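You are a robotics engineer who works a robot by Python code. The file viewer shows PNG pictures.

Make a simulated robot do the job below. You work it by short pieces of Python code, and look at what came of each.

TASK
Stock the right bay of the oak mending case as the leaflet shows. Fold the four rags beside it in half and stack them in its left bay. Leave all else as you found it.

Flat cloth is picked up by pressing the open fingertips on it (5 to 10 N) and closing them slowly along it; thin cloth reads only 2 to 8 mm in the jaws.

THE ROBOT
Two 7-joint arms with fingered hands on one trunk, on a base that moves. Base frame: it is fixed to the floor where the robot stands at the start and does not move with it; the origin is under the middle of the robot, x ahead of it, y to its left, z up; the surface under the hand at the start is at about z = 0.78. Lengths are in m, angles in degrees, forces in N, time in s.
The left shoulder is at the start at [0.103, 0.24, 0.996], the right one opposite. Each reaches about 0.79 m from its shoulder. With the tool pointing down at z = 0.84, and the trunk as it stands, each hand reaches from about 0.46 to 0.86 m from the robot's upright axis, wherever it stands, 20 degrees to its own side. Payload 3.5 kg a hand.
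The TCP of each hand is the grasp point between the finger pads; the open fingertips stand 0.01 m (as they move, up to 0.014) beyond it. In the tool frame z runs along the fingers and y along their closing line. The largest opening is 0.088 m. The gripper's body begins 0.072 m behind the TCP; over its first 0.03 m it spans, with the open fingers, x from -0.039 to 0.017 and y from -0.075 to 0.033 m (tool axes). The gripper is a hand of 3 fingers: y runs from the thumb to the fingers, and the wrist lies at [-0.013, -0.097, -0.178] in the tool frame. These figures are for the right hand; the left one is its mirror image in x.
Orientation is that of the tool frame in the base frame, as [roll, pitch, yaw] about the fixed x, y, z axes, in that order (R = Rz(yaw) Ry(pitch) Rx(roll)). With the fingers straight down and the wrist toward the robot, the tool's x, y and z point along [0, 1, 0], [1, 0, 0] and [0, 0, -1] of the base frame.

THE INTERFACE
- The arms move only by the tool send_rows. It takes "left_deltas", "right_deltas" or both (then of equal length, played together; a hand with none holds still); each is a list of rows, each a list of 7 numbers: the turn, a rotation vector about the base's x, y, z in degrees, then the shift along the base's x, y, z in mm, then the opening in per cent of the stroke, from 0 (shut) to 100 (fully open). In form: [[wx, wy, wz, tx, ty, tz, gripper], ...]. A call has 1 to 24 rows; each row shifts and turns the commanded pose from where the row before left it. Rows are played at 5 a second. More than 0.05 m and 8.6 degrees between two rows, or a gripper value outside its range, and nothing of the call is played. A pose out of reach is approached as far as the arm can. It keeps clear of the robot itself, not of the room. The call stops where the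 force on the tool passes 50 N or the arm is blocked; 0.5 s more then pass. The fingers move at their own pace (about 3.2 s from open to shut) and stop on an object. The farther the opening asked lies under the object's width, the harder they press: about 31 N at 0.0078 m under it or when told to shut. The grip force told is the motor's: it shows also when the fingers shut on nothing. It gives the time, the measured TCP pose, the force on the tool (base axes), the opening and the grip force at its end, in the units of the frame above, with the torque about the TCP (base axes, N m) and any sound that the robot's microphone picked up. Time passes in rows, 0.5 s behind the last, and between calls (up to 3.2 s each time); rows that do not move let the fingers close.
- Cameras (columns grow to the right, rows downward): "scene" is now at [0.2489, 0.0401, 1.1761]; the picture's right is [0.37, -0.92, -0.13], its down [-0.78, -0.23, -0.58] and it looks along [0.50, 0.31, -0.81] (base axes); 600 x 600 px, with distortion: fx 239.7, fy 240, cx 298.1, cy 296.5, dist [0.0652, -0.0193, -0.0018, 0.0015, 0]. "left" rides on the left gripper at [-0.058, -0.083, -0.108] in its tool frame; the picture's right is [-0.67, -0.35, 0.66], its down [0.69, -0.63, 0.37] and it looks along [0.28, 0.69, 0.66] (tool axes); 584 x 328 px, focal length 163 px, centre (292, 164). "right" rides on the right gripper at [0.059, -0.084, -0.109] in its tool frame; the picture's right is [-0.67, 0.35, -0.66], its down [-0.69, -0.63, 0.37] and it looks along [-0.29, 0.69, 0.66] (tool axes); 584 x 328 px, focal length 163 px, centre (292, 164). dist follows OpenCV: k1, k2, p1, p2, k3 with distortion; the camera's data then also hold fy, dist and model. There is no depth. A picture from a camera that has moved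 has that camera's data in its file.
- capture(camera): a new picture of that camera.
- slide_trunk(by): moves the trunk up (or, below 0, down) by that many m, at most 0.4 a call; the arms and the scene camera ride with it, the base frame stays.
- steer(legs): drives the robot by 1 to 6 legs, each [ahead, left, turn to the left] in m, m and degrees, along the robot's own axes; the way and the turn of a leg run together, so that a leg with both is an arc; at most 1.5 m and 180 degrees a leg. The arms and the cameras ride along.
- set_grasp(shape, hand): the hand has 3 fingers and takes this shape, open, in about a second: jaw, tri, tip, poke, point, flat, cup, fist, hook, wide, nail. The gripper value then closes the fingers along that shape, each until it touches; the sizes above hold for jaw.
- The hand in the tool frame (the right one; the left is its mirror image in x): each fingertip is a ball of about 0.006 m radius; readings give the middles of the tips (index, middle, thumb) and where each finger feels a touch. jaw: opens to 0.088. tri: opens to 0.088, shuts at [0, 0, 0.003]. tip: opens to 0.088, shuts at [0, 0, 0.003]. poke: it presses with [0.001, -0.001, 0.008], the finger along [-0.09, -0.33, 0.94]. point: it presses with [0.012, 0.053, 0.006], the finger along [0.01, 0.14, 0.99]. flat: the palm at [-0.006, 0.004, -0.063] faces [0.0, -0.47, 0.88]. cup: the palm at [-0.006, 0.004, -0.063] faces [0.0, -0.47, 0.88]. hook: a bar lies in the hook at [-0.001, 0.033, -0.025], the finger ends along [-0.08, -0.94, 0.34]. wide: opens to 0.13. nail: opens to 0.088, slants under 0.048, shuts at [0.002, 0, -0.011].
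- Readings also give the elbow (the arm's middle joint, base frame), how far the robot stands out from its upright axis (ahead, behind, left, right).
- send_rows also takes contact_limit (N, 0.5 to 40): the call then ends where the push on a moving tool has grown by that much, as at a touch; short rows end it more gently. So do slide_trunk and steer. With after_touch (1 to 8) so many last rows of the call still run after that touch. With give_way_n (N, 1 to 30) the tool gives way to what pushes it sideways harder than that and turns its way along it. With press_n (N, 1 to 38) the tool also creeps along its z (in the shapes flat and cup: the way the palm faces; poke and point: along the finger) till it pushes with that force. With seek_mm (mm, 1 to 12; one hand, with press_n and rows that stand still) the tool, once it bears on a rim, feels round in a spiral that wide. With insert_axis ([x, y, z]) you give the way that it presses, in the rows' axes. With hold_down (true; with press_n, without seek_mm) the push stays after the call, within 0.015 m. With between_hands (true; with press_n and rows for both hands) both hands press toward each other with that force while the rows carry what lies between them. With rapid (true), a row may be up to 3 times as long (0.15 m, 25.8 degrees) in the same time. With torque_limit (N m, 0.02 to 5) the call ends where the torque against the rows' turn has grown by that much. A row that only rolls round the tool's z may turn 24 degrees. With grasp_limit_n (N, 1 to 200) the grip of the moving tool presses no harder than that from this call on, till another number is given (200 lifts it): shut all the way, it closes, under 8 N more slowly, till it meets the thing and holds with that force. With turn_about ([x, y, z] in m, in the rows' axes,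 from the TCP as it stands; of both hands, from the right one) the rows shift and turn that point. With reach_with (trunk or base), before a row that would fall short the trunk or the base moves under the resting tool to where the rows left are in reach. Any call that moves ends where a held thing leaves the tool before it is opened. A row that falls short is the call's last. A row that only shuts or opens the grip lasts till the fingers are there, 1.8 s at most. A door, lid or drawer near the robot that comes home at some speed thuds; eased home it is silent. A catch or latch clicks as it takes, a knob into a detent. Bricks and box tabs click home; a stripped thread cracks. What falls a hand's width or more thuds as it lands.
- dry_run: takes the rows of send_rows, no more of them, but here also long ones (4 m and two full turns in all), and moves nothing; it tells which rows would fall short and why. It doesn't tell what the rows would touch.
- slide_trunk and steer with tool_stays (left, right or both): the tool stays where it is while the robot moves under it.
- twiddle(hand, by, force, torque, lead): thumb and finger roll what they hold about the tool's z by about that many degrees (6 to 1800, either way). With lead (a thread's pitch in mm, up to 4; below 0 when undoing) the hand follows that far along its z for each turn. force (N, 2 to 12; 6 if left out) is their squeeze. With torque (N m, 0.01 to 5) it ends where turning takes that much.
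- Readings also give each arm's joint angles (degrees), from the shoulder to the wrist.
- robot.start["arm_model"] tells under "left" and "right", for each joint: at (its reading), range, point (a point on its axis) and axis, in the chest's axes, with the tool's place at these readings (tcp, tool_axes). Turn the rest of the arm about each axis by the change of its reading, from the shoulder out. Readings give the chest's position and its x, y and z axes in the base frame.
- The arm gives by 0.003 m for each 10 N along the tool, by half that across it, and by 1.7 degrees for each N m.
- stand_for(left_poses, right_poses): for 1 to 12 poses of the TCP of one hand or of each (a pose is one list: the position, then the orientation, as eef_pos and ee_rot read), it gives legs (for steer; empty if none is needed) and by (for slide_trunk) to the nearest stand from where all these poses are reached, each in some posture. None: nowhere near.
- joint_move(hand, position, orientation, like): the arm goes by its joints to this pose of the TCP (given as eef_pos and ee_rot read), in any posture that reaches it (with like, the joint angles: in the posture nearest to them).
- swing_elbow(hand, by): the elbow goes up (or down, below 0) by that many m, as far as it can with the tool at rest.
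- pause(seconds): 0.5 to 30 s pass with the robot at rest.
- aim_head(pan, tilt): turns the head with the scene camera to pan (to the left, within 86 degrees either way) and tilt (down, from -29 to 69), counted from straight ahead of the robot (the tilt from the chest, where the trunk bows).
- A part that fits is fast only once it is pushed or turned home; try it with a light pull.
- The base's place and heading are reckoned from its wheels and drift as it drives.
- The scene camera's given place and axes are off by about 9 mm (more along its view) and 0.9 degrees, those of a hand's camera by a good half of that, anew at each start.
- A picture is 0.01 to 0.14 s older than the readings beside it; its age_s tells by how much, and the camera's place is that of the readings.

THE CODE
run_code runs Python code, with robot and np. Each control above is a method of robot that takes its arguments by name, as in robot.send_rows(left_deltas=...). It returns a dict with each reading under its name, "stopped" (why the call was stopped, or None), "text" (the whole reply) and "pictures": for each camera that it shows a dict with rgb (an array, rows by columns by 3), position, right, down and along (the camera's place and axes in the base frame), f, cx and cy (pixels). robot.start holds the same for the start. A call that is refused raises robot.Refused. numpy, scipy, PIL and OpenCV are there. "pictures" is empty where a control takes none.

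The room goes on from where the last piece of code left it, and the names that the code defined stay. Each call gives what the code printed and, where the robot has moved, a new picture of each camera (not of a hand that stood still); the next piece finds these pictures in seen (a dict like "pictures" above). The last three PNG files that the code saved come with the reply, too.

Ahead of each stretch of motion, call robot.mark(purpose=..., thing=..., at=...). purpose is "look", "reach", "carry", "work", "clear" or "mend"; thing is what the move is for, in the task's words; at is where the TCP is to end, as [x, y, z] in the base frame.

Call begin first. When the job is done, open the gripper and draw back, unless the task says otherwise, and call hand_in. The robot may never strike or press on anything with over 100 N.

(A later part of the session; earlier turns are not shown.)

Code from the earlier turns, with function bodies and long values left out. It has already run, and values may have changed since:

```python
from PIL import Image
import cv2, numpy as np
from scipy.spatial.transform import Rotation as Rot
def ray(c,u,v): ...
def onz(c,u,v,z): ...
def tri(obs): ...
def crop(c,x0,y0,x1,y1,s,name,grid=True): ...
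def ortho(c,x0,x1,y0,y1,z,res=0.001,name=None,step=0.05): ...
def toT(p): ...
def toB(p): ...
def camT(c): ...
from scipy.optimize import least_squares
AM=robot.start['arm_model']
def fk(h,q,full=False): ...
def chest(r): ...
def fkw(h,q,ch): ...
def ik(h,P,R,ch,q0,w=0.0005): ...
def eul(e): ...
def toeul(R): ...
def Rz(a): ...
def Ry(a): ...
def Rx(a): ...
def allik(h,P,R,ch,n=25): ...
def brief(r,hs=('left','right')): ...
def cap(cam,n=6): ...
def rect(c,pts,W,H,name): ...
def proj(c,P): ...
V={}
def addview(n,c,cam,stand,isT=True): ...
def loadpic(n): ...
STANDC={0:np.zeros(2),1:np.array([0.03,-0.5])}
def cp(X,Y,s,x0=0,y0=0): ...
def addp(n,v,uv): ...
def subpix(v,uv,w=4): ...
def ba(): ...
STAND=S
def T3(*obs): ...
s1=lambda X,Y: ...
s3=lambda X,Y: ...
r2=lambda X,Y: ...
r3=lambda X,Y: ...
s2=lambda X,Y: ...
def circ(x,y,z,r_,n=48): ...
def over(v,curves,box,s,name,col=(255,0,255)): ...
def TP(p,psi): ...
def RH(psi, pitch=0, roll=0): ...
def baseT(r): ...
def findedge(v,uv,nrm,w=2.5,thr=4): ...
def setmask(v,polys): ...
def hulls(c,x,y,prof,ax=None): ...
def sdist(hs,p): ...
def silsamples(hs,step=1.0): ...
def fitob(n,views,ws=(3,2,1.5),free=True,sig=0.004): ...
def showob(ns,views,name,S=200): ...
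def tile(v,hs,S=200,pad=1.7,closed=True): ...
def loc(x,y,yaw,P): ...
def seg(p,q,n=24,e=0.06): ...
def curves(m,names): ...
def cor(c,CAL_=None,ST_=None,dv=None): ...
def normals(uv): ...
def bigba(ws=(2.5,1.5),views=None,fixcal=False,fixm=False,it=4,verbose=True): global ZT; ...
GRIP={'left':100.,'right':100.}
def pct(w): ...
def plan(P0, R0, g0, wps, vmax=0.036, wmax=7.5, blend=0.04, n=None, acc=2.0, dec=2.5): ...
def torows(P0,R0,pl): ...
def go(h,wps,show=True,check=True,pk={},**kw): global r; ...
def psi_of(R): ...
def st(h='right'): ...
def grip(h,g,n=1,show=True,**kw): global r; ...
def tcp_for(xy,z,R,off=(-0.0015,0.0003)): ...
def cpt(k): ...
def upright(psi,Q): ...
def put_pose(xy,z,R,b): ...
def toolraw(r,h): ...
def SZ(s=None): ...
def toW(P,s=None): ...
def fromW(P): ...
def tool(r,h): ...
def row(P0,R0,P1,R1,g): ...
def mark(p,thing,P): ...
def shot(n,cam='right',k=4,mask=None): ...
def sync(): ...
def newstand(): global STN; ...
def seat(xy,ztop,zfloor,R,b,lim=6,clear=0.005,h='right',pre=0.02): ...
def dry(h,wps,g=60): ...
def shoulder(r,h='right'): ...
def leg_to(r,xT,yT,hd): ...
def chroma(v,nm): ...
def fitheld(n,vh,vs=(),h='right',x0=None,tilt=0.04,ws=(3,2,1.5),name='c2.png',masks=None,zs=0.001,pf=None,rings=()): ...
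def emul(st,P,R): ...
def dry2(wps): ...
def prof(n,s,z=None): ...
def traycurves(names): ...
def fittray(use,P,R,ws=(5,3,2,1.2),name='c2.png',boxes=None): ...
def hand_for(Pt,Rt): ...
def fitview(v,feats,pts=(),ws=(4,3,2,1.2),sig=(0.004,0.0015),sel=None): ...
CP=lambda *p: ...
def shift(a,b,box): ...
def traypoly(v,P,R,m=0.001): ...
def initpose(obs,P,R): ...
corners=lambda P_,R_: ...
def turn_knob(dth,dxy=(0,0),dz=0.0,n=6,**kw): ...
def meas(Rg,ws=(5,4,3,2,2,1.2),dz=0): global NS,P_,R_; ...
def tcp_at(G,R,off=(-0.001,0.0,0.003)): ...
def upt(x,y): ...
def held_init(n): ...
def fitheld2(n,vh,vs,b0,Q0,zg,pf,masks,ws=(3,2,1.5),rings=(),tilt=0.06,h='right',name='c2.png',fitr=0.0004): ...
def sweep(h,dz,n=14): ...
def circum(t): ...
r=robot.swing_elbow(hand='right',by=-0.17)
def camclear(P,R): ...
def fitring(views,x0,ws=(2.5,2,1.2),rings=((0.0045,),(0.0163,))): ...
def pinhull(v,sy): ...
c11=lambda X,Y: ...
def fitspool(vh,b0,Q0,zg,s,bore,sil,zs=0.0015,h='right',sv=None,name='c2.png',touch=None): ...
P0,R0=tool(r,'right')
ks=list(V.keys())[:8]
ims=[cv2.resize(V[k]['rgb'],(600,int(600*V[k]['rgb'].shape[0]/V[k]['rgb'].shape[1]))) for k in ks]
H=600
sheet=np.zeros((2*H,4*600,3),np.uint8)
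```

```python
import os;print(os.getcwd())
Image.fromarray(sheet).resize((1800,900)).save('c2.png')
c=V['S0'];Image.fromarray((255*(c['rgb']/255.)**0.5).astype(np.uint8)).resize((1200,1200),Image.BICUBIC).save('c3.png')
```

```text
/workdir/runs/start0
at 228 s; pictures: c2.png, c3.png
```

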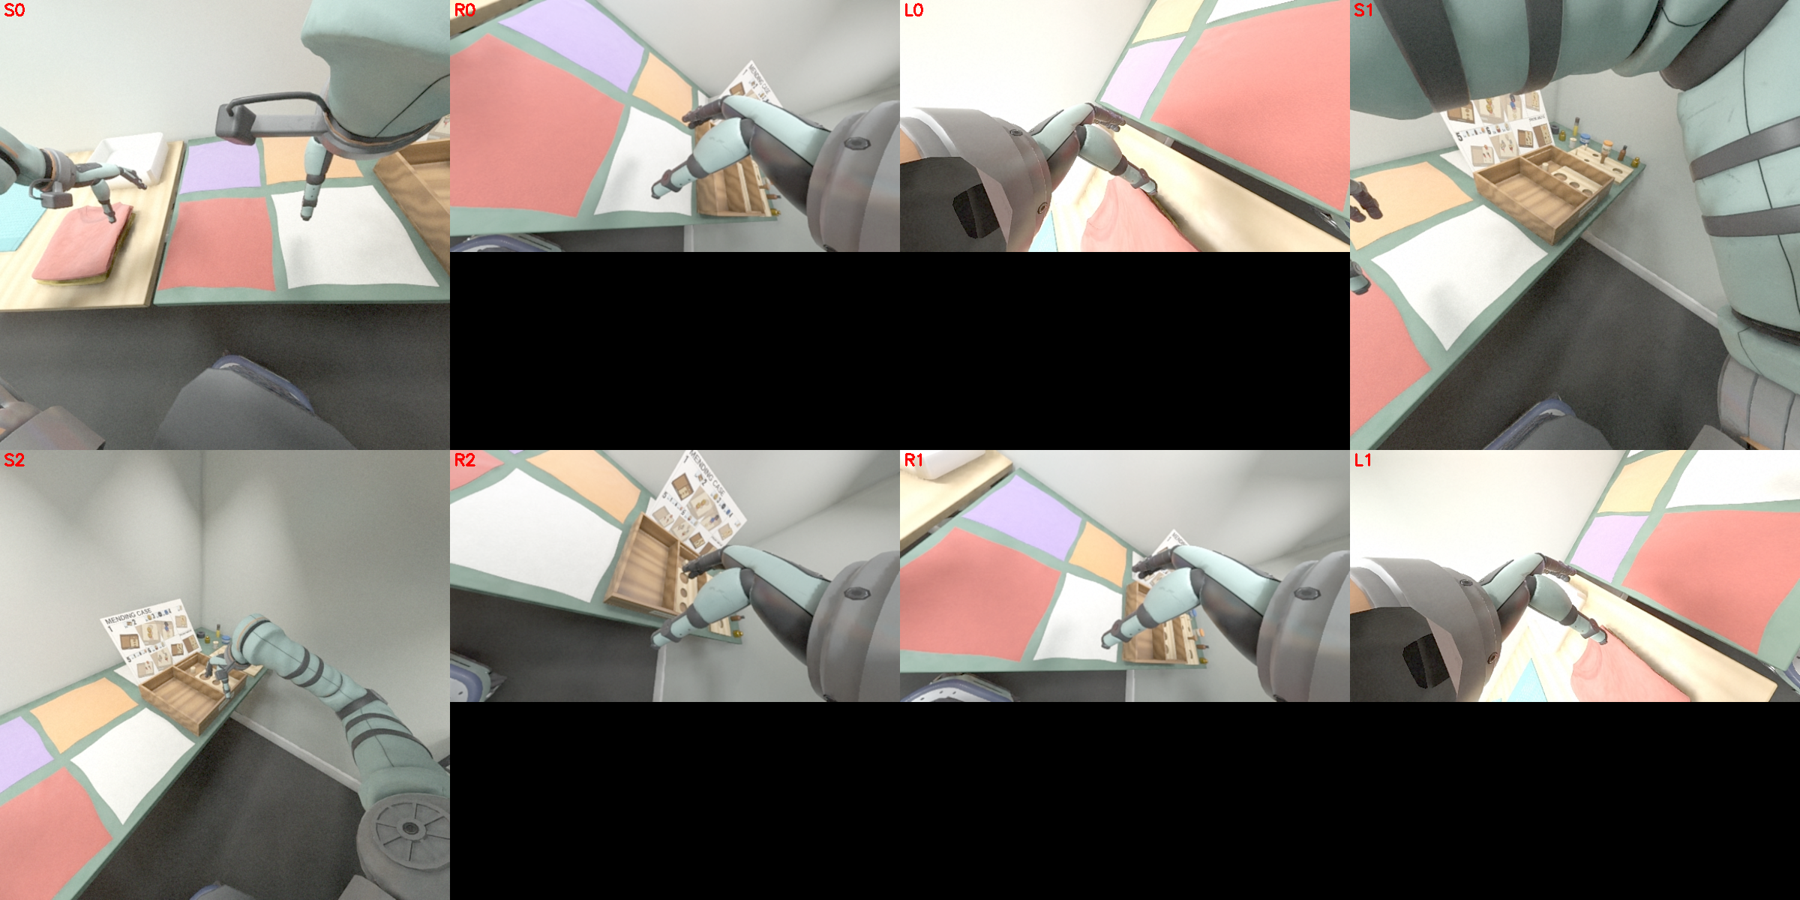

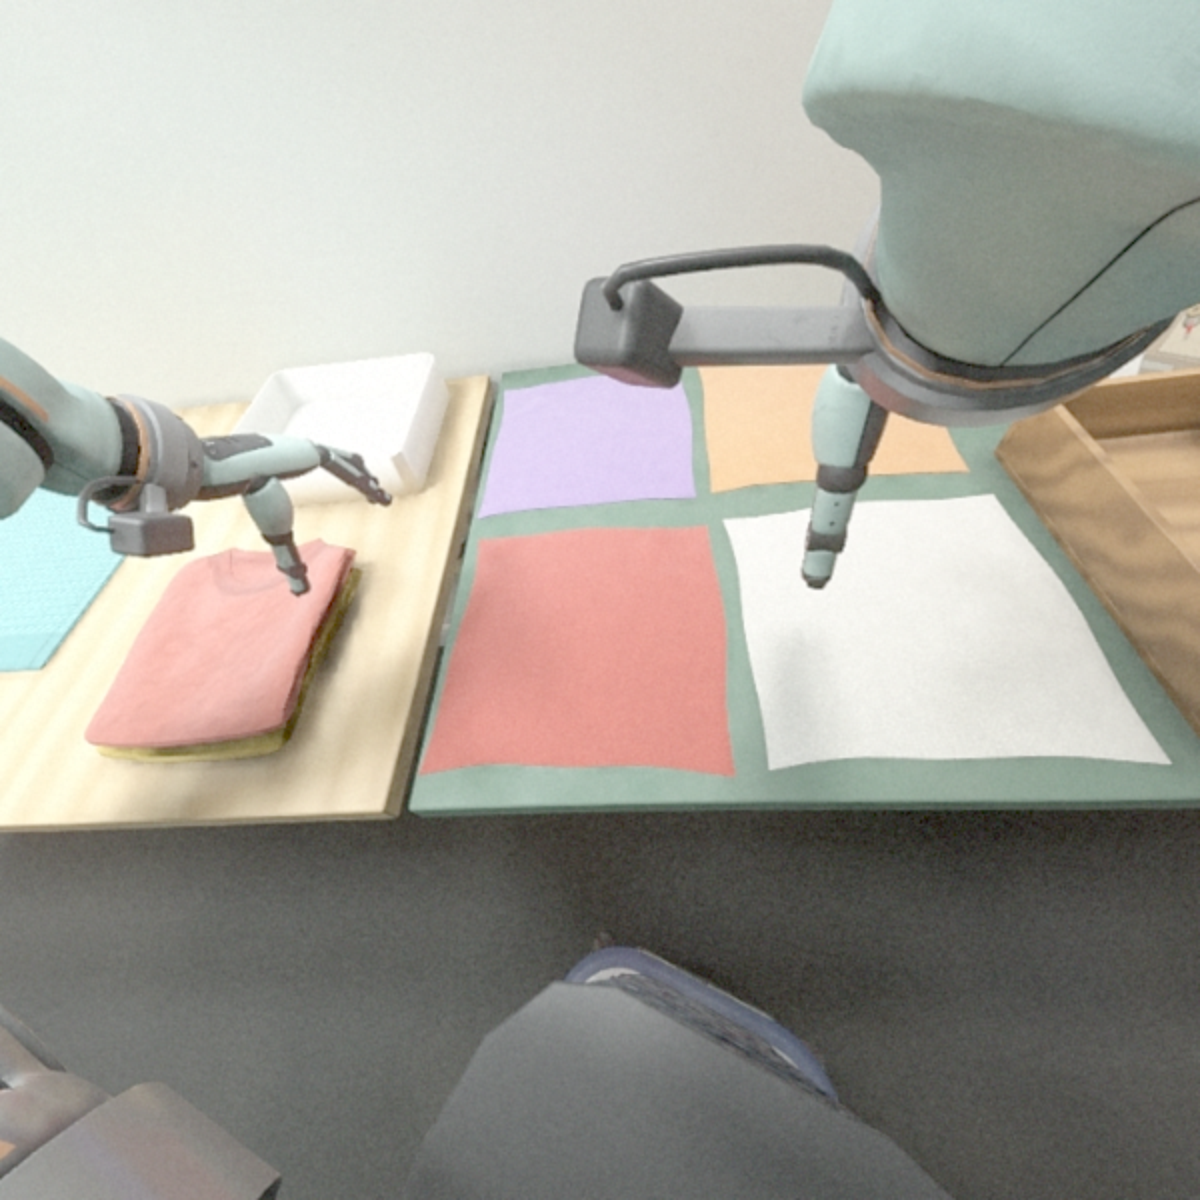

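```python
def chest_at(stand,dz=0):
    c,C=chest(r);x,y,h=r['robot x, y, heading']
    cl=Rz(-h)@(c-[x,y,0]);Cl=Rz(-h)@C
    return Rz(stand[2])@cl+[stand[0],stand[1],dz],Rz(stand[2])@Cl
def pair(C,psi,sep=0.205,pitch=0,toe=0):
    d=Rz(psi)@np.array([0,sep/2,0]);C=np.array(C,float)
    return {'left':(C+d,RH(psi-toe,pitch)),'right':(C-d,RH(psi+toe,pitch))}
QL=np.array(r['left_joint angles']);QR=np.array(r['right_joint angles'])
def chain(stand,poses,dz=0,q0=None,pr=True):
    ch=chest_at(stand,dz);q={'left':QL.copy(),'right':QL.copy()} if q0 is None else dict(q0)
    for ps in poses:
        for h in('left','right'):
            q[h],e1,e2=ik(h,*ps[h],ch,q[h])
            pts=fkw(h,q[h],ch)[2]
            el=Rz(-stand[2])@(pts[3]-[stand[0],stand[1],0])
            if pr: print('  ',h[0],ps[h][0].round(3),'q',q[h].round(0),'err %.4f %.1f'%(e1,e2),'elb(rob)',el.round(2))
    return q
print('white pick');chain((0.04,-0.262,0),[pair((0.49,-0.262,0.86),0),pair((0.49,-0.262,0.79),0),pair((0.49,-0.262,0.92),0),pair((0.505,-0.2,0.97),-22),pair((0.52,-0.15,0.99),-45)])
print('orange pick');chain((0.12,-0.262,0),[pair((0.78,-0.262,0.86),0),pair((0.78,-0.262,0.79),0)])
for stand in[(0.10,-0.17,-45),(0.10,-0.22,-45),(0.10,-0.25,-35),(0.10,-0.30,-25)]:
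    print('lay',stand);chain(stand,[pair((0.521,-0.43,0.99),-90),pair((0.521,-0.43,0.9),-90),pair((0.521,-0.537,0.803),-90)])
```

```text
white pick
   l [ 0.49 -0.16  0.86] q [-64. 145.  57. 129.  52. -47. 122.] err 0.0791 12.1 elb(rob) [0.25 0.43 1.25]
   r [ 0.49  -0.364  0.86 ] q [-64. 145.  57. 129.  52. -47. 122.] err 0.0803 12.3 elb(rob) [ 0.25 -0.43  1.25]
   l [ 0.49 -0.16  0.79] q [-64. 145.  48. 129.  38. -40. 128.] err 0.1220 14.0 elb(rob) [0.25 0.43 1.25]
   r [ 0.49  -0.364  0.79 ] q [-64. 145.  48. 129.  39. -40. 128.] err 0.1229 14.2 elb(rob) [ 0.25 -0.43  1.25]
   l [ 0.49 -0.16  0.92] q [-64. 145.  67. 129.  66. -56. 117.] err 0.0509 9.7 elb(rob) [0.25 0.42 1.26]
   r [ 0.49  -0.364  0.92 ] q [-64. 145.  67. 129.  66. -56. 117.] err 0.0522 10.0 elb(rob) [ 0.25 -0.43  1.26]
   l [ 0.543 -0.105  0.97 ] q [-64. 145.  69. 113.  84. -44.  70.] err 0.0080 1.5 elb(rob) [0.25 0.42 1.26]
   r [ 0.467 -0.295  0.97 ] q [-64. 145.  81. 134.  85. -73. 137.] err 0.0868 20.3 elb(rob) [ 0.25 -0.42  1.26]
   l [ 0.592 -0.078  0.99 ] q [-64. 145.  67.  95. 128. -35.  -0.] err 0.0138 2.7 elb(rob) [0.25 0.42 1.26]
   r [ 0.448 -0.222  0.99 ] q [-64. 145.  88. 135.  98. -78. 157.] err 0.1375 33.4 elb(rob) [ 0.25 -0.42  1.27]
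orange pick
   l [ 0.78 -0.16  0.86] q [ 61.  19. -29.  70.  46. -91.  64.] err 0.0000 0.0 elb(rob) [0.33 0.27 0.98]
   r [ 0.78  -0.364  0.86 ] q [ 61.  19. -29.  69.  46. -91.  64.] err 0.0000 0.0 elb(rob) [ 0.33 -0.27  0.98]
   l [ 0.78 -0.16  0.79] q [ 58.  18. -34.  62.  40. -77.  61.] err 0.0000 0.0 elb(rob) [0.32 0.26 0.96]
   r [ 0.78  -0.364  0.79 ] q [ 58.  17. -34.  62.  40. -77.  61.] err 0.0000 0.0 elb(rob) [ 0.32 -0.26  0.96]
lay (0.1, -0.17, -45)
   l [ 0.624 -0.43   0.99 ] q [-64. 145.  67.  95. 128. -35.  -1.] err 0.0139 2.7 elb(rob) [0.25 0.42 1.26]
   r [ 0.419 -0.43   0.99 ] q [-64. 145.  88. 135.  98. -77. 157.] err 0.1389 33.6 elb(rob) [ 0.25 -0.42  1.27]
   l [ 0.624 -0.43   0.9  ] q [-64. 145.  54. 102. 116. -14.  -1.] err 0.0478 5.7 elb(rob) [0.25 0.43 1.25]
   r [ 0.419 -0.43   0.9  ] q [-64. 145.  75. 137.  84. -66. 158.] err 0.1656 34.6 elb(rob) [ 0.25 -0.42  1.26]
   l [ 0.624 -0.537  0.803] q [-64. 145.  50. 107.  40.  -6.  70.] err 0.1838 11.7 elb(rob) [0.25 0.43 1.25]
   r [ 0.419 -0.537  0.803] q [-64. 145.  59. 128.  69. -54. 153.] err 0.1810 30.3 elb(rob) [ 0.25 -0.43  1.25]
lay (0.1, -0.22, -45)
   l [ 0.624 -0.43   0.99 ] q [-64. 140.  66.  99. 130. -38.  -3.] err 0.0000 0.0 elb(rob) [0.23 0.44 1.26]
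   r [ 0.419 -0.43   0.99 ] q [-63. 145.  90. 138.  99. -75. 159.] err 0.1571 37.2 elb(rob) [ 0.24 -0.42  1.27]
   l [ 0.624 -0.43   0.9  ] q [-64. 145.  50. 101. 129. -16. -14.] err 0.0136 1.8 elb(rob) [0.25 0.43 1.25]
   r [ 0.419 -0.43   0.9  ] q [-64. 145.  77. 140.  85. -65. 160.] err 0.1839 37.8 elb(rob) [ 0.25 -0.42  1.26]
   l [ 0.624 -0.537  0.803] q [-64. 145.  47. 107.  39.  -5.  69.] err 0.1475 9.4 elb(rob) [0.25 0.43 1.25]
   r [ 0.419 -0.537  0.803] q [-64. 145.  61. 132.  70. -55. 156.] err 0.1927 32.7 elb(rob) [ 0.25 -0.43  1.26]
lay (0.1, -0.25, -35)
   l [ 0.624 -0.43   0.99 ] q [-64. 145.  69.  99. 132. -34. -10.] err 0.0189 3.7 elb(rob) [0.25 0.42 1.26]
   r [ 0.419 -0.43   0.99 ] q [-62. 145.  90. 138. 109. -83. 170.] err 0.1354 34.5 elb(rob) [ 0.24 -0.42  1.27]
   l [ 0.624 -0.43   0.9  ] q [-64. 145.  56. 106. 124. -14. -15.] err 0.0528 6.5 elb(rob) [0.25 0.43 1.25]
   r [ 0.419 -0.43   0.9  ] q [-64. 145.  77. 140.  93. -72. 170.] err 0.1597 35.9 elb(rob) [ 0.25 -0.42  1.26]
   l [ 0.624 -0.537  0.803] q [-64. 145.  52. 112.  47.  -4.  55.] err 0.1875 12.4 elb(rob) [0.25 0.43 1.25]
   r [ 0.419 -0.537  0.803] q [-64. 145.  59. 133.  76. -61. 165.] err 0.1590 30.2 elb(rob) [ 0.25 -0.43  1.25]
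lay (0.1, -0.3, -25)
   l [ 0.624 -0.43   0.99 ] q [-64. 145.  71. 104. 134. -31. -18.] err 0.0438 8.1 elb(rob) [0.25 0.42 1.26]
   r [ 0.419 -0.43   0.99 ] q [-57. 145.  85. 136. 120. -83. 170.] err 0.1251 35.5 elb(rob) [ 0.24 -0.42  1.29]
   l [ 0.624 -0.43   0.9  ] q [-64. 145.  59. 109. 129. -14. -26.] err 0.0790 9.7 elb(rob) [0.25 0.43 1.26]
   r [ 0.419 -0.43   0.9  ] q [-64. 145.  77. 138. 103. -73. 170.] err 0.1475 37.1 elb(rob) [ 0.25 -0.42  1.26]
   l [ 0.624 -0.537  0.803] q [-64. 145.  55. 115.  62.  -4.  34.] err 0.2122 14.6 elb(rob) [0.25 0.43 1.25]
   r [ 0.419 -0.537  0.803] q [-64. 145.  58. 134.  85. -65. 170.] err 0.1392 29.7 elb(rob) [ 0.25 -0.43  1.25]
at 228 s; pictures: none, as the robot has not moved
```

```python
def ike(h,P,R,ch,q0,ez):
    c,C=ch;Pc=C.T@(np.array(P)-c);Rc=C.T@R
    rg=np.array(AM[h]['range']);q0=np.clip(q0,rg[:,0]+2.1,rg[:,1]-2.1)
    def f(q):
        p,r_,pts,_=fk(h,q,True)
        return np.r_[(p-Pc)*10,Rot.from_matrix(r_@Rc.T).as_rotvec()*2,((C@pts[3]+c)[2]-ez)*0.3,(q-q0)*1e-5]
    s=least_squares(f,q0,bounds=(rg[:,0]+2,rg[:,1]-2),max_nfev=60)
    e=f(s.x);return s.x,np.linalg.norm(e[:3])/10,np.degrees(np.linalg.norm(e[3:6])/2)
Q0=np.array([35,50,-20,110,80,-80,70.])
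def chain(stand,poses,ez=1.05,dz=0,hs=('left','right')):
    ch=chest_at(stand,dz)
    for h in hs:
        q=Q0.copy()
        for ps in poses:
            q,e1,e2=ike(h,*ps[h],ch,q,ez+dz)
            pts=fkw(h,q,ch)[2];f=lambda p:(Rz(-stand[2])@(p-[stand[0],stand[1],0])).round(2)
            print('  ',h[0],ps[h][0].round(3),'q',q.round(0),'err %.4f %.1f'%(e1,e2),'elb',f(pts[3]),'wr',f(pts[5]))
print(fkw('right',QR,chest_at((0,0,0)))[2].round(3))
for ez in(1.0,1.1):
  print('=== ez',ez)
  print('white pick');chain((0.04,-0.262,0),[pair((0.49,-0.262,0.79),0),pair((0.49,-0.262,0.92),0),pair((0.505,-0.2,0.97),-22),pair((0.52,-0.15,0.99),-45)],ez)
  for stand in[(0.10,-0.17,-45),(0.10,-0.30,-25)]:
    print('lay',stand);chain(stand,[pair((0.521,-0.43,0.99),-90),pair((0.521,-0.43,0.9),-90),pair((0.521,-0.537,0.803),-90)],ez)
```

```text
[[ 0.055 -0.174  1.133]
 [ 0.066 -0.24   1.135]
 [ 0.088 -0.327  1.123]
 [ 0.166 -0.524  1.103]
 [ 0.233 -0.461  1.13 ]
 [ 0.324 -0.297  1.18 ]
 [ 0.34  -0.268  1.136]]
=== ez 1.0
white pick
   l [ 0.49 -0.16  0.79] q [ 56.  45. -71. 118.  52. -99. 116.] err 0.0000 0.0 elb [0.29 0.39 1.  ] wr [0.35 0.12 0.97]
   l [ 0.49 -0.16  0.92] q [  56.   42.  -46.  128.   80. -131.  120.] err 0.0000 0.0 elb [0.3  0.38 1.  ] wr [0.35 0.12 1.1 ]
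   l [ 0.543 -0.105  0.97 ] q [  51.   45.  -23.  119.   86. -113.   70.] err 0.0000 0.0 elb [0.28 0.41 1.  ] wr [0.42 0.21 1.15]
   l [ 0.592 -0.078  0.99 ] q [  54.   40.  -12.  100.   99. -113.   32.] err 0.0000 0.0 elb [0.3  0.39 1.  ] wr [0.49 0.26 1.17]
   r [ 0.49  -0.364  0.79 ] q [  57.   45.  -71.  118.   52. -100.  117.] err 0.0000 0.0 elb [ 0.29 -0.39  1.  ] wr [ 0.35 -0.12  0.97]
   r [ 0.49  -0.364  0.92 ] q [  56.   41.  -46.  128.   80. -131.  120.] err 0.0000 0.0 elb [ 0.3  -0.38  1.  ] wr [ 0.35 -0.12  1.1 ]
   r [ 0.467 -0.295  0.97 ] q [ 103.   38.  -82.  121.  109. -126.  170.] err 0.0005 0.3 elb [ 0.37 -0.29  1.2 ] wr [ 0.33 -0.01  1.15]
   r [ 0.448 -0.222  0.99 ] q [ 143.   14. -113.  101.  135.  -89.  170.] err 0.0003 0.1 elb [ 0.29 -0.12  1.35] wr [0.33 0.1  1.17]
lay (0.1, -0.17, -45)
   l [ 0.624 -0.43   0.99 ] q [  54.   40.  -11.   99.   99. -113.   31.] err 0.0000 0.0 elb [0.3  0.39 1.  ] wr [0.49 0.26 1.17]
   l [ 0.624 -0.43   0.9  ] q [ 48.  48. -27.  98.  90. -85.  20.] err 0.0000 0.0 elb [0.27 0.42 1.  ] wr [0.49 0.26 1.08]
   l [ 0.624 -0.537  0.803] q [ 61.  33. -46.  66.  82. -62.   5.] err 0.0000 0.0 elb [0.32 0.33 1.  ] wr [0.57 0.19 0.98]
   r [ 0.419 -0.43   0.99 ] q [ 143.   14. -113.  100.  135.  -90.  170.] err 0.0003 0.1 elb [ 0.29 -0.12  1.34] wr [0.33 0.1  1.17]
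   r [ 0.419 -0.43   0.9  ] q [ 141.    2. -124.   97.  128.  -73.  170.] err 0.0003 0.1 elb [ 0.29 -0.07  1.3 ] wr [0.33 0.1  1.08]
   r [ 0.419 -0.537  0.803] q [ 117.    9. -130.   90.  106.  -73.  170.] err 0.0004 0.2 elb [ 0.36 -0.14  1.21] wr [0.41 0.03 0.98]
lay (0.1, -0.3, -25)
   l [ 0.624 -0.43   0.99 ] q [  59.   33.  -17.   98.  106. -115.   23.] err 0.0000 0.0 elb [0.32 0.34 1.  ] wr [0.5  0.2  1.17]
   l [ 0.624 -0.43   0.9  ] q [ 55.  42. -34.  96.  97. -87.   8.] err 0.0000 0.0 elb [0.3  0.38 1.  ] wr [0.5  0.2  1.08]
   l [ 0.624 -0.537  0.803] q [ 65.  27. -53.  69.  89. -63.  -4.] err 0.0000 0.0 elb [0.33 0.29 1.  ] wr [0.55 0.1  0.98]
   r [ 0.419 -0.43   0.99 ] q [ 163.    5. -124.  106.  161.  -75.  170.] err 0.0002 0.1 elb [ 0.2  -0.06  1.38] wr [0.29 0.1  1.17]
   r [ 0.419 -0.43   0.9  ] q [ 161.  -12. -132.  103.  162.  -58.  164.] err 0.0002 0.0 elb [ 0.19 -0.    1.33] wr [0.29 0.1  1.08]
   r [ 0.419 -0.537  0.803] q [ 137.   -7. -145.  104.  136.  -49.  170.] err 0.0095 4.7 elb [ 0.29 -0.05  1.26] wr [0.35 0.01 0.99]
=== ez 1.1
white pick
   l [ 0.49 -0.16  0.79] q [ 81.  48. -99. 118.  53. -86. 133.] err 0.0000 0.0 elb [0.34 0.37 1.1 ] wr [0.35 0.12 0.97]
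   l [ 0.49 -0.16  0.92] q [  75.   53.  -68.  129.   79. -110.  125.] err 0.0000 0.0 elb [0.32 0.4  1.1 ] wr [0.35 0.12 1.1 ]
   l [ 0.543 -0.105  0.97 ] q [ 65.  64. -47. 120.  85. -88.  72.] err 0.0000 0.0 elb [0.28 0.45 1.1 ] wr [0.42 0.21 1.15]
   l [ 0.592 -0.078  0.99 ] q [ 66.  62. -41. 100. 104. -80.  26.] err 0.0000 0.0 elb [0.29 0.45 1.1 ] wr [0.49 0.26 1.17]
   r [ 0.49  -0.364  0.79 ] q [  82.   47. -100.  118.   53.  -86.  134.] err 0.0000 0.0 elb [ 0.34 -0.37  1.1 ] wr [ 0.35 -0.12  0.97]
   r [ 0.49  -0.364  0.92 ] q [  76.   53.  -68.  129.   79. -110.  126.] err 0.0000 0.0 elb [ 0.33 -0.4   1.1 ] wr [ 0.35 -0.12  1.1 ]
   r [ 0.467 -0.295  0.97 ] q [ 103.   38.  -83.  121.  109. -126.  170.] err 0.0003 0.1 elb [ 0.37 -0.29  1.2 ] wr [ 0.33 -0.01  1.15]
   r [ 0.448 -0.222  0.99 ] q [ 143.   14. -113.  101.  135.  -89.  170.] err 0.0002 0.1 elb [ 0.29 -0.12  1.35] wr [0.33 0.1  1.17]
lay (0.1, -0.17, -45)
   l [ 0.624 -0.43   0.99 ] q [ 66.  62. -41. 100. 104. -80.  25.] err 0.0000 0.0 elb [0.29 0.45 1.1 ] wr [0.49 0.26 1.17]
   l [ 0.624 -0.43   0.9  ] q [ 66.  65. -59.  99.  95. -58.  18.] err 0.0000 0.0 elb [0.28 0.45 1.1 ] wr [0.49 0.26 1.08]
   l [ 0.624 -0.537  0.803] q [ 83.  42. -92.  67. 106. -33.   2.] err 0.0000 0.0 elb [0.36 0.34 1.1 ] wr [0.57 0.19 0.98]
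   r [ 0.419 -0.43   0.99 ] q [ 143.   14. -113.  100.  135.  -90.  170.] err 0.0002 0.1 elb [ 0.29 -0.12  1.34] wr [0.33 0.1  1.17]
   r [ 0.419 -0.43   0.9  ] q [ 141.    2. -124.   97.  128.  -73.  170.] err 0.0002 0.1 elb [ 0.29 -0.07  1.3 ] wr [0.33 0.1  1.08]
   r [ 0.419 -0.537  0.803] q [ 118.    9. -131.   90.  106.  -72.  170.] err 0.0002 0.1 elb [ 0.36 -0.14  1.21] wr [0.41 0.03 0.98]
lay (0.1, -0.3, -25)
   l [ 0.624 -0.43   0.99 ] q [ 72.  54. -47.  99. 111. -80.  13.] err 0.0000 0.0 elb [0.32 0.41 1.1 ] wr [0.5  0.2  1.17]
   l [ 0.624 -0.43   0.9  ] q [ 73.  56. -65.  97. 105. -58.   3.] err 0.0000 0.0 elb [0.31 0.42 1.1 ] wr [0.5  0.2  1.08]
   l [ 0.624 -0.537  0.803] q [ 86.  33. -94.  70. 114. -34. -12.] err 0.0000 0.0 elb [0.37 0.29 1.1 ] wr [0.55 0.1  0.98]
   r [ 0.419 -0.43   0.99 ] q [ 163.    5. -124.  106.  161.  -75.  170.] err 0.0002 0.0 elb [ 0.2  -0.06  1.38] wr [0.29 0.1  1.17]
   r [ 0.419 -0.43   0.9  ] q [ 161.  -12. -132.  103.  162.  -58.  164.] err 0.0002 0.0 elb [ 0.19 -0.    1.33] wr [0.29 0.1  1.08]
   r [ 0.419 -0.537  0.803] q [ 137.   -7. -145.  104.  136.  -49.  170.] err 0.0095 4.6 elb [ 0.29 -0.05  1.26] wr [0.35 0.01 0.99]
at 228 s; pictures: none, as the robot has not moved
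```

```python
for stand,toe,ez in[((0.115,-0.06,-60),15,1.0),((0.115,-0.06,-60),15,1.08),((0.115,-0.10,-60),20,1.03),((0.11,-0.12,-50),20,1.03),((0.11,-0.15,-45),30,1.03)]:
    print('lay',stand,toe,ez);chain(stand,[pair((0.521,-0.43,0.99),-90,toe=toe),pair((0.521,-0.43,0.9),-90,toe=toe),pair((0.521,-0.537,0.803),-90,toe=toe)],ez)
def opp(C,sep=0.205,far='left',roll=0,dl=0,dr=0):
    C=np.array(C,float);d=np.array([sep/2,0,0]);s=1 if far=='left' else -1
    return {'left':(C+s*d,Ry(-roll)@RH(-90+dl)),'right':(C-s*d,Ry(-roll)@RH(90-dr))}
for far in('left','right'):
    print('opposed, far',far);chain((0.02,-0.5,0),[opp((0.521,-0.56,0.99),far=far),opp((0.521,-0.56,0.9),far=far),opp((0.521,-0.465,0.803),far=far)],1.08)
```

```text
lay (0.115, -0.06, -60) 15 1.0
   l [ 0.624 -0.43   0.99 ] q [  52.   41.   -2.   90.  102. -117.   20.] err 0.0000 0.0 elb [0.29 0.39 1.  ] wr [0.52 0.33 1.17]
   l [ 0.624 -0.43   0.9  ] q [ 46.  50. -19.  89.  96. -88.   7.] err 0.0000 0.0 elb [0.26 0.43 1.  ] wr [0.52 0.33 1.08]
   l [ 0.624 -0.537  0.803] q [ 60.  31. -28.  48.  87. -69. -18.] err 0.0000 0.0 elb [0.33 0.33 1.  ] wr [0.61 0.28 0.98]
   r [ 0.419 -0.43   0.99 ] q [  84.   10.  -54.   94.  107. -162.  164.] err 0.0001 0.0 elb [ 0.36 -0.18  1.07] wr [0.38 0.09 1.17]
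   r [ 0.419 -0.43   0.9  ] q [  71.    6.  -56.   92.   78. -147.  147.] err 0.0000 0.0 elb [ 0.34 -0.18  1.  ] wr [0.38 0.09 1.08]
   r [ 0.419 -0.537  0.803] q [  70.   13.  -64.   73.   55. -103.  118.] err 0.0000 0.0 elb [ 0.34 -0.22  1.  ] wr [0.47 0.04 0.98]
lay (0.115, -0.06, -60) 15 1.08
   l [ 0.624 -0.43   0.99 ] q [ 59.  62. -29.  91. 109. -87.  13.] err 0.0000 0.0 elb [0.27 0.46 1.08] wr [0.52 0.33 1.17]
   l [ 0.624 -0.43   0.9  ] q [ 58.  65. -47.  90. 104. -64.   3.] err 0.0000 0.0 elb [0.26 0.47 1.08] wr [0.52 0.33 1.08]
   l [ 0.624 -0.537  0.803] q [ 78.  43. -83.  49. 128. -43. -27.] err 0.0000 0.0 elb [0.35 0.35 1.08] wr [0.61 0.28 0.98]
   r [ 0.419 -0.43   0.99 ] q [  86.   11.  -55.   94.  106. -159.  163.] err 0.0000 0.0 elb [ 0.37 -0.18  1.08] wr [0.38 0.09 1.17]
   r [ 0.419 -0.43   0.9  ] q [  86.   14.  -73.   92.   87. -128.  151.] err 0.0000 0.0 elb [ 0.37 -0.2   1.08] wr [0.38 0.09 1.08]
   r [ 0.419 -0.537  0.803] q [ 87.  17. -90.  73.  71. -89. 128.] err 0.0000 0.0 elb [ 0.37 -0.21  1.08] wr [0.47 0.04 0.98]
lay (0.115, -0.1, -60) 20 1.03
   l [ 0.624 -0.43   0.99 ] q [  48.   55.  -10.   96.  112. -104.   14.] err 0.0000 0.0 elb [0.25 0.45 1.03] wr [0.49 0.36 1.17]
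   l [ 0.624 -0.43   0.9  ] q [ 43.  61. -24.  95. 105. -79.   0.] err 0.0000 0.0 elb [0.23 0.47 1.03] wr [0.49 0.36 1.08]
   l [ 0.624 -0.537  0.803] q [ 61.  46. -52.  61. 106. -59. -20.] err 0.0000 0.0 elb [0.31 0.39 1.03] wr [0.58 0.3  0.98]
   r [ 0.419 -0.43   0.99 ] q [  86.    9.  -57.   98.  111. -162.  167.] err 0.0001 0.0 elb [ 0.36 -0.17  1.08] wr [0.34 0.1  1.17]
   r [ 0.419 -0.43   0.9  ] q [  77.    8.  -65.   96.   85. -142.  152.] err 0.0000 0.0 elb [ 0.35 -0.18  1.03] wr [0.34 0.1  1.08]
   r [ 0.419 -0.537  0.803] q [  76.   16.  -77.   81.   63. -101.  126.] err 0.0000 0.0 elb [ 0.36 -0.22  1.03] wr [0.43 0.05 0.98]
lay (0.11, -0.12, -50) 20 1.03
   l [ 0.624 -0.43   0.99 ] q [  58.   45.  -17.   89.  110. -107.   11.] err 0.0000 0.0 elb [0.3  0.4  1.03] wr [0.53 0.28 1.17]
   l [ 0.624 -0.43   0.9  ] q [ 55.  51. -34.  87. 105. -81.  -3.] err 0.0000 0.0 elb [0.28 0.42 1.03] wr [0.53 0.28 1.08]
   l [ 0.624 -0.537  0.803] q [ 69.  31. -52.  47. 108. -63. -28.] err 0.0000 0.0 elb [0.35 0.31 1.03] wr [0.61 0.22 0.98]
   r [ 0.419 -0.43   0.99 ] q [ 102.   25.  -75.  107.  114. -135.  170.] err 0.0003 0.1 elb [ 0.38 -0.23  1.18] wr [0.34 0.06 1.17]
   r [ 0.419 -0.43   0.9  ] q [  85.   20.  -75.  106.   99. -140.  170.] err 0.0003 0.1 elb [ 0.37 -0.23  1.08] wr [0.34 0.06 1.08]
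   r [ 0.419 -0.537  0.803] q [  73.   27.  -77.   93.   67. -110.  139.] err 0.0000 0.0 elb [ 0.35 -0.28  1.03] wr [ 0.42 -0.01  0.98]
lay (0.11, -0.15, -45) 30 1.03
   l [ 0.624 -0.43   0.99 ] q [  62.   40.  -17.   84.  118. -114.    2.] err 0.0000 0.0 elb [0.32 0.37 1.03] wr [0.55 0.26 1.17]
   l [ 0.624 -0.43   0.9  ] q [ 59.  47. -36.  82. 114. -88. -16.] err 0.0000 0.0 elb [0.3  0.4  1.03] wr [0.55 0.26 1.08]
   l [ 0.624 -0.537  0.803] q [ 71.  24. -47.  38. 112. -74. -42.] err 0.0000 0.0 elb [0.35 0.27 1.03] wr [0.62 0.19 0.98]
   r [ 0.419 -0.43   0.99 ] q [ 100.   29.  -73.  116.  114. -138.  170.] err 0.0003 0.1 elb [ 0.38 -0.25  1.17] wr [0.32 0.03 1.17]
   r [ 0.419 -0.43   0.9  ] q [  80.   23.  -72.  114.   99. -146.  170.] err 0.0002 0.1 elb [ 0.37 -0.25  1.06] wr [0.32 0.03 1.08]
   r [ 0.419 -0.537  0.803] q [  71.   34.  -78.  104.   65. -109.  138.] err 0.0000 0.0 elb [ 0.34 -0.32  1.03] wr [ 0.39 -0.04  0.98]
opposed, far left
   l [ 0.624 -0.56   0.99 ] q [  87.   -1.    4.   38.   82. -115.  -21.] err 0.0001 0.0 elb [0.36 0.14 1.09] wr [0.62 0.04 1.17]
   l [ 0.624 -0.56   0.9  ] q [ 85.  10. -43.  34. 112. -86. -35.] err 0.0000 0.0 elb [0.37 0.18 1.08] wr [0.62 0.04 1.08]
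   l [ 0.624 -0.465  0.803] q [ 85.  23. -91.  38. 156. -64. -61.] err 0.0000 0.0 elb [0.37 0.25 1.08] wr [0.62 0.13 0.98]
   r [ 0.419 -0.56   0.99 ] q [ 68.  53. -44. 119. 119. -86.  10.] err 0.0000 0.0 elb [ 0.31 -0.41  1.08] wr [ 0.41 -0.16  1.17]
   r [ 0.419 -0.56   0.9  ] q [ 68.  56. -62. 118. 107. -65.  -2.] err 0.0000 0.0 elb [ 0.3  -0.42  1.08] wr [ 0.41 -0.16  1.08]
   r [ 0.419 -0.465  0.803] q [ 80.  38. -89. 103.  90. -40.   1.] err 0.0000 0.0 elb [ 0.36 -0.33  1.08] wr [ 0.41 -0.06  0.98]
opposed, far right
   l [ 0.419 -0.56   0.99 ] q [ 78.  33. -52. 109. 108. -85.  21.] err 0.0000 0.0 elb [0.36 0.31 1.08] wr [0.41 0.04 1.17]
   l [ 0.419 -0.56   0.9  ] q [ 79.  37. -70. 107.  98. -63.  11.] err 0.0000 0.0 elb [0.36 0.32 1.08] wr [0.41 0.04 1.08]
   l [ 0.419 -0.465  0.803] q [ 74.  50. -86. 109.  95. -42.  -9.] err 0.0000 0.0 elb [0.33 0.39 1.08] wr [0.41 0.13 0.98]
   r [ 0.624 -0.56   0.99 ] q [  79.   25.  -28.   56.  118. -110.  -18.] err 0.0000 0.0 elb [ 0.37 -0.27  1.08] wr [ 0.62 -0.16  1.17]
   r [ 0.624 -0.56   0.9  ] q [ 80.  31. -56.  54. 128. -84. -36.] err 0.0000 0.0 elb [ 0.37 -0.3   1.08] wr [ 0.62 -0.16  1.08]
   r [ 0.624 -0.465  0.803] q [ 86.   4. -78.  11. 147. -74. -60.] err 0.0005 0.1 elb [ 0.35 -0.15  1.06] wr [ 0.62 -0.06  0.98]
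at 228 s; pictures: none, as the robot has not moved
```

```python
def opp(xn,xf,y,z,sk=10,rl=0,rr=0,pl=0,pr=0,skr=None):
    skr=sk if skr is None else skr
    return {'left':(np.array([xf,y,z]),RH(-90+sk,pl,rl)),'right':(np.array([xn,y,z]),RH(90-skr,pr,-rr))}
lay=lambda sk:[opp(.4185,.6235,-0.56,0.98,sk),opp(.4185,.6235,-0.565,0.89,sk),opp(.4185,.6235,-0.467,0.802,sk)]
for stand in[(0.04,-0.33,-12),(0.06,-0.36,-10)]:
    print('white',stand);chain(stand,[opp(.388,.593,-0.262,0.79),opp(.388,.593,-0.262,0.98)]+lay(10),1.08)
for stand in[(0.12,-0.30,-15),(0.12,-0.29,-8)]:
    print('orange',stand);chain(stand,[opp(.68,.882,-0.262,0.79,20,20,10),opp(.68,.882,-0.262,0.9,20,20,10)]+lay(20),1.06)
print(robot.start['chest position'],robot.start['chest axes'],robot.start['trunk travel left (down, up)'])
```

```text
white (0.04, -0.33, -12)
   l [ 0.593 -0.262  0.79 ] q [ 67.  60. -78.  88. 116. -42. -30.] err 0.0000 0.0 elb [0.29 0.44 1.08] wr [0.5  0.28 0.97]
   l [ 0.593 -0.262  0.98 ] q [ 62.  60. -36.  97. 119. -87.   1.] err 0.0000 0.0 elb [0.28 0.45 1.08] wr [0.5  0.28 1.16]
   l [ 0.624 -0.56   0.98 ] q [ 87.  -0. -14.  40.  75. -93.  -4.] err 0.0000 0.0 elb [0.36 0.14 1.09] wr [ 0.59 -0.01  1.16]
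   l [ 0.624 -0.565  0.89 ] q [ 86.   5. -48.  32.  97. -69. -15.] err 0.0000 0.0 elb [0.36 0.15 1.08] wr [ 0.59 -0.01  1.07]
   l [ 0.624 -0.467  0.802] q [ 84.  26. -88.  55. 123. -42. -24.] err 0.0000 0.0 elb [0.37 0.26 1.08] wr [0.57 0.08 0.98]
   r [ 0.388 -0.262  0.79 ] q [ 87.  19. -97.  99.  73. -38.  28.] err 0.0000 0.0 elb [ 0.37 -0.22  1.08] wr [0.34 0.04 0.97]
   r [ 0.388 -0.262  0.98 ] q [ 83.  20. -59. 110.  98. -83.  34.] err 0.0000 0.0 elb [ 0.37 -0.23  1.08] wr [0.34 0.04 1.16]
   r [ 0.418 -0.56   0.98 ] q [ 59.  63. -36. 116. 130. -89.  -7.] err 0.0000 0.0 elb [ 0.27 -0.46  1.08] wr [ 0.43 -0.24  1.16]
   r [ 0.418 -0.565  0.89 ] q [ 58.  67. -54. 114. 121. -70. -23.] err 0.0000 0.0 elb [ 0.26 -0.47  1.08] wr [ 0.44 -0.25  1.07]
   r [ 0.418 -0.467  0.802] q [ 73.  53. -85. 109. 100. -43. -16.] err 0.0000 0.0 elb [ 0.32 -0.4   1.08] wr [ 0.41 -0.15  0.98]
white (0.06, -0.36, -10)
   l [ 0.593 -0.262  0.79 ] q [ 65.  63. -76.  92. 115. -42. -31.] err 0.0000 0.0 elb [0.28 0.45 1.08] wr [0.49 0.28 0.97]
   l [ 0.593 -0.262  0.98 ] q [ 59.  62. -34. 101. 121. -87.  -0.] err 0.0000 0.0 elb [0.27 0.46 1.08] wr [0.49 0.28 1.16]
   l [ 0.624 -0.56   0.98 ] q [ 84.  11. -36.  56.  93. -89.   5.] err 0.0000 0.0 elb [0.37 0.19 1.08] wr [ 0.57 -0.    1.16]
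   l [ 0.624 -0.565  0.89 ] q [ 85.  14. -62.  51. 103. -64.  -6.] err 0.0000 0.0 elb [0.37 0.2  1.08] wr [ 0.57 -0.01  1.07]
   l [ 0.624 -0.467  0.802] q [ 83.  30. -86.  66. 115. -41. -18.] err 0.0000 0.0 elb [0.37 0.28 1.08] wr [0.55 0.09 0.98]
   r [ 0.388 -0.262  0.79 ] q [ 88.  15. -98. 100.  66. -40.  40.] err 0.0000 0.0 elb [ 0.37 -0.2   1.08] wr [0.32 0.06 0.97]
   r [ 0.388 -0.262  0.98 ] q [ 84.  17. -60. 111.  95. -84.  41.] err 0.0000 0.0 elb [ 0.37 -0.22  1.08] wr [0.32 0.06 1.16]
   r [ 0.418 -0.56   0.98 ] q [ 57.  65. -36. 124. 126. -86.   0.] err 0.0000 0.0 elb [ 0.26 -0.47  1.08] wr [ 0.4  -0.23  1.16]
   r [ 0.418 -0.565  0.89 ] q [ 56.  68. -53. 122. 114. -66. -15.] err 0.0000 0.0 elb [ 0.25 -0.48  1.08] wr [ 0.4  -0.24  1.07]
   r [ 0.418 -0.467  0.802] q [ 73.  52. -87. 115.  88. -41.  -2.] err 0.0000 0.0 elb [ 0.32 -0.4   1.08] wr [ 0.38 -0.14  0.98]
orange (0.12, -0.3, -15)
   l [ 0.882 -0.262  0.79 ] q [ 79.  31. -87.  24. 140. -38. -63.] err 0.0000 0.0 elb [0.36 0.29 1.06] wr [0.63 0.29 0.96]
   l [ 0.882 -0.262  0.9  ] q [ 72.  37. -37.  47.  88. -65. -32.] err 0.0000 0.0 elb [0.35 0.34 1.06] wr [0.63 0.29 1.07]
   l [ 0.624 -0.56   0.98 ] q [ 80.  11. -41.  72.  81. -91.  34.] err 0.0000 0.0 elb [0.36 0.19 1.06] wr [ 0.51 -0.03  1.16]
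   l [ 0.624 -0.565  0.89 ] q [ 81.  15. -61.  68.  80. -67.  31.] err 0.0000 0.0 elb [0.37 0.21 1.06] wr [ 0.51 -0.04  1.07]
   l [ 0.624 -0.467  0.802] q [ 78.  32. -81.  84.  75. -46.  33.] err 0.0000 0.0 elb [0.36 0.3  1.06] wr [0.48 0.06 0.98]
   r [ 0.68  -0.262  0.79 ] q [ 87.   2. -87.  45. 108. -40. -24.] err 0.0000 0.0 elb [ 0.35 -0.14  1.06] wr [0.5  0.09 0.97]
   r [ 0.68  -0.262  0.9  ] q [ 83.   5. -56.  58.  89. -68.  -7.] err 0.0000 0.0 elb [ 0.36 -0.16  1.06] wr [0.5  0.09 1.08]
   r [ 0.418 -0.56   0.98 ] q [ 42.  69. -20. 132. 127. -91.   5.] err 0.0000 0.0 elb [ 0.21 -0.5   1.06] wr [ 0.36 -0.27  1.16]
   r [ 0.418 -0.565  0.89 ] q [ 38.  73. -36. 129. 112. -71. -11.] err 0.0000 0.0 elb [ 0.19 -0.51  1.06] wr [ 0.36 -0.28  1.07]
   r [ 0.418 -0.467  0.802] q [ 61.  61. -79. 127.  77. -46.   8.] err 0.0000 0.0 elb [ 0.27 -0.45  1.06] wr [ 0.34 -0.18  0.98]
orange (0.12, -0.29, -8)
   l [ 0.882 -0.262  0.79 ] q [ 78.  15. -48.  11. 102. -43. -65.] err 0.0170 3.3 elb [0.36 0.21 1.05] wr [0.64 0.19 0.96]
   l [ 0.882 -0.262  0.9  ] q [ 87.  18. -35.  13.  91. -60. -53.] err 0.0008 0.2 elb [0.38 0.22 1.11] wr [0.66 0.2  1.07]
   l [ 0.624 -0.56   0.98 ] q [ 83.  -6. -28.  56.  70. -93.  23.] err 0.0000 0.0 elb [0.34 0.11 1.06] wr [ 0.5  -0.11  1.16]
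   l [ 0.624 -0.565  0.89 ] q [ 84.  -0. -56.  52.  80. -67.  19.] err 0.0000 0.0 elb [0.35 0.13 1.06] wr [ 0.5  -0.11  1.07]
   l [ 0.624 -0.467  0.802] q [ 82.  20. -82.  72.  82. -45.  23.] err 0.0000 0.0 elb [0.37 0.23 1.06] wr [ 0.49 -0.01  0.98]
   r [ 0.68  -0.262  0.79 ] q [ 83.  16. -85.  62.  94. -39.  -9.] err 0.0000 0.0 elb [ 0.37 -0.21  1.06] wr [0.51 0.01 0.97]
   r [ 0.68  -0.262  0.9  ] q [ 80.  19. -60.  72.  88. -67.   2.] err 0.0000 0.0 elb [ 0.37 -0.23  1.06] wr [0.51 0.01 1.08]
   r [ 0.418 -0.56   0.98 ] q [ 23.  74.  -1. 135. 130. -91.   4.] err 0.0000 0.0 elb [ 0.14 -0.52  1.06] wr [ 0.33 -0.32  1.16]
   r [ 0.418 -0.565  0.89 ] q [ 16.  77. -15. 133. 114. -72. -13.] err 0.0000 0.0 elb [ 0.12 -0.53  1.06] wr [ 0.33 -0.33  1.07]
   r [ 0.418 -0.467  0.802] q [ 49.  70. -70. 133.  74. -46.   8.] err 0.0000 0.0 elb [ 0.22 -0.49  1.06] wr [ 0.31 -0.23  0.98]
[0.0728, 0.0016, 1.0057] [[0.9434, -0.0005, -0.3316], [0.0, 1.0, -0.0016], [0.3316, 0.0015, 0.9434]] [-0.097, 0.357]
at 228 s; pictures: none, as the robot has not moved
```

```python
def rows2(W,pk={}):
    S={};pl={}
    for h in W:
        P0,R0=tool(r,h);S[h]=(P0,R0,[(w[0],w[1] if w[1] is not None else R0,w[2] if w[2] is not None else GRIP[h]) for w in W[h]])
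    n=pk.get('n') or max(len(plan(S[h][0],S[h][1],GRIP[h],S[h][2],**pk)) for h in W)
    k=dict(pk);k['n']=n
    return {h+'_deltas':torows(S[h][0],S[h][1],plan(S[h][0],S[h][1],GRIP[h],S[h][2],**k)) for h in W}
def send2(D,check=True,show=True,**kw):
    global r
    n=len(next(iter(D.values())))
    for i in range(0,n,24):
        part={k:v[i:i+24] for k,v in D.items()}
        if check:
            d=robot.dry_run(**part)['text']
            if d.count('every row is in reach')<1 or 'fall' in d.split('\n')[0]: print('DRY:',d);raise RuntimeError('not in reach')
        r=robot.send_rows(**part,**kw)
        for k,v in part.items(): GRIP[k.split('_')[0]]=v[-1][6]
        if r['stopped']: break
    if show: st2()
    return r
def st2():
    for h in('left','right'):
        P,R=tool(r,h);print(h[0],'P',P.round(4),'psi %.1f'%psi_of(R),'z',R[:,2].round(3),'F',toT(r[h+'_ft_force']).round(1),'w',r[h+'_grip_width'],'gf',r[h+'_grip_force'],'q',np.round(r[h+'_joint angles']),'elb',toW(toT(r[h+'_elbow'])).round(3))
    print('t',r['time'],'stop',r['stopped'],'trunk',r['trunk travel left (down, up)'],'base',baseT(r).round(4))
    known=('time','left_','right_','trunk travel','robot x','stands out','chest','head pan')
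    for l in r['text'].split('\n'):
        if l and (not l.startswith(known) or 'touch' in l): print('  >>',l)
def W2(poses,gs=None):
    gs=gs if isinstance(gs,(list,tuple)) else [gs]*len(poses)
    return {h:[(p[h][0],p[h][1],g) for p,g in zip(poses,gs)] for h in('left','right')}
mark('reach','white rag',[0.388,-0.262,0.79])
L=leg_to(r,0.06,-0.35,-12);print(L)
r=robot.steer(legs=[L]);newstand()
r=robot.aim_head(pan=8,tilt=52)
st2()
shot('S45','scene');shot('L45','left');shot('R45','right')
ortho(cor('S45'),0.32,0.96,-0.80,0.18,0.781,0.0008,'c1.png')
```

```text
[-0.0524308862904986, 0.16399325371205864, -21.116963547521806]
l P [ 0.5421 -0.0608  1.0166] psi -11.7 z [-0.002  0.    -1.   ] F [ 0.6 -1.3  1.6] w 0.0877 gf 0.0 q [-15.  96.  33. 128.  99. -76.  63.] elb [0.237 0.165 1.175]
r P [ 0.3752 -0.624   0.9998] psi 49.2 z [-0.002 -0.003 -1.   ] F [ 1.  -0.6  1.2] w 0.0462 gf 0.1 q [ 34.  80. -10. 137. 118. -80.  23.] elb [ 0.118 -0.896  1.104]
t 231.5 stop None trunk [-0.216, 0.239] base [  0.0616  -0.3484 -12.    ]
at 231 s; pictures: scene, right, left, c1.png
```

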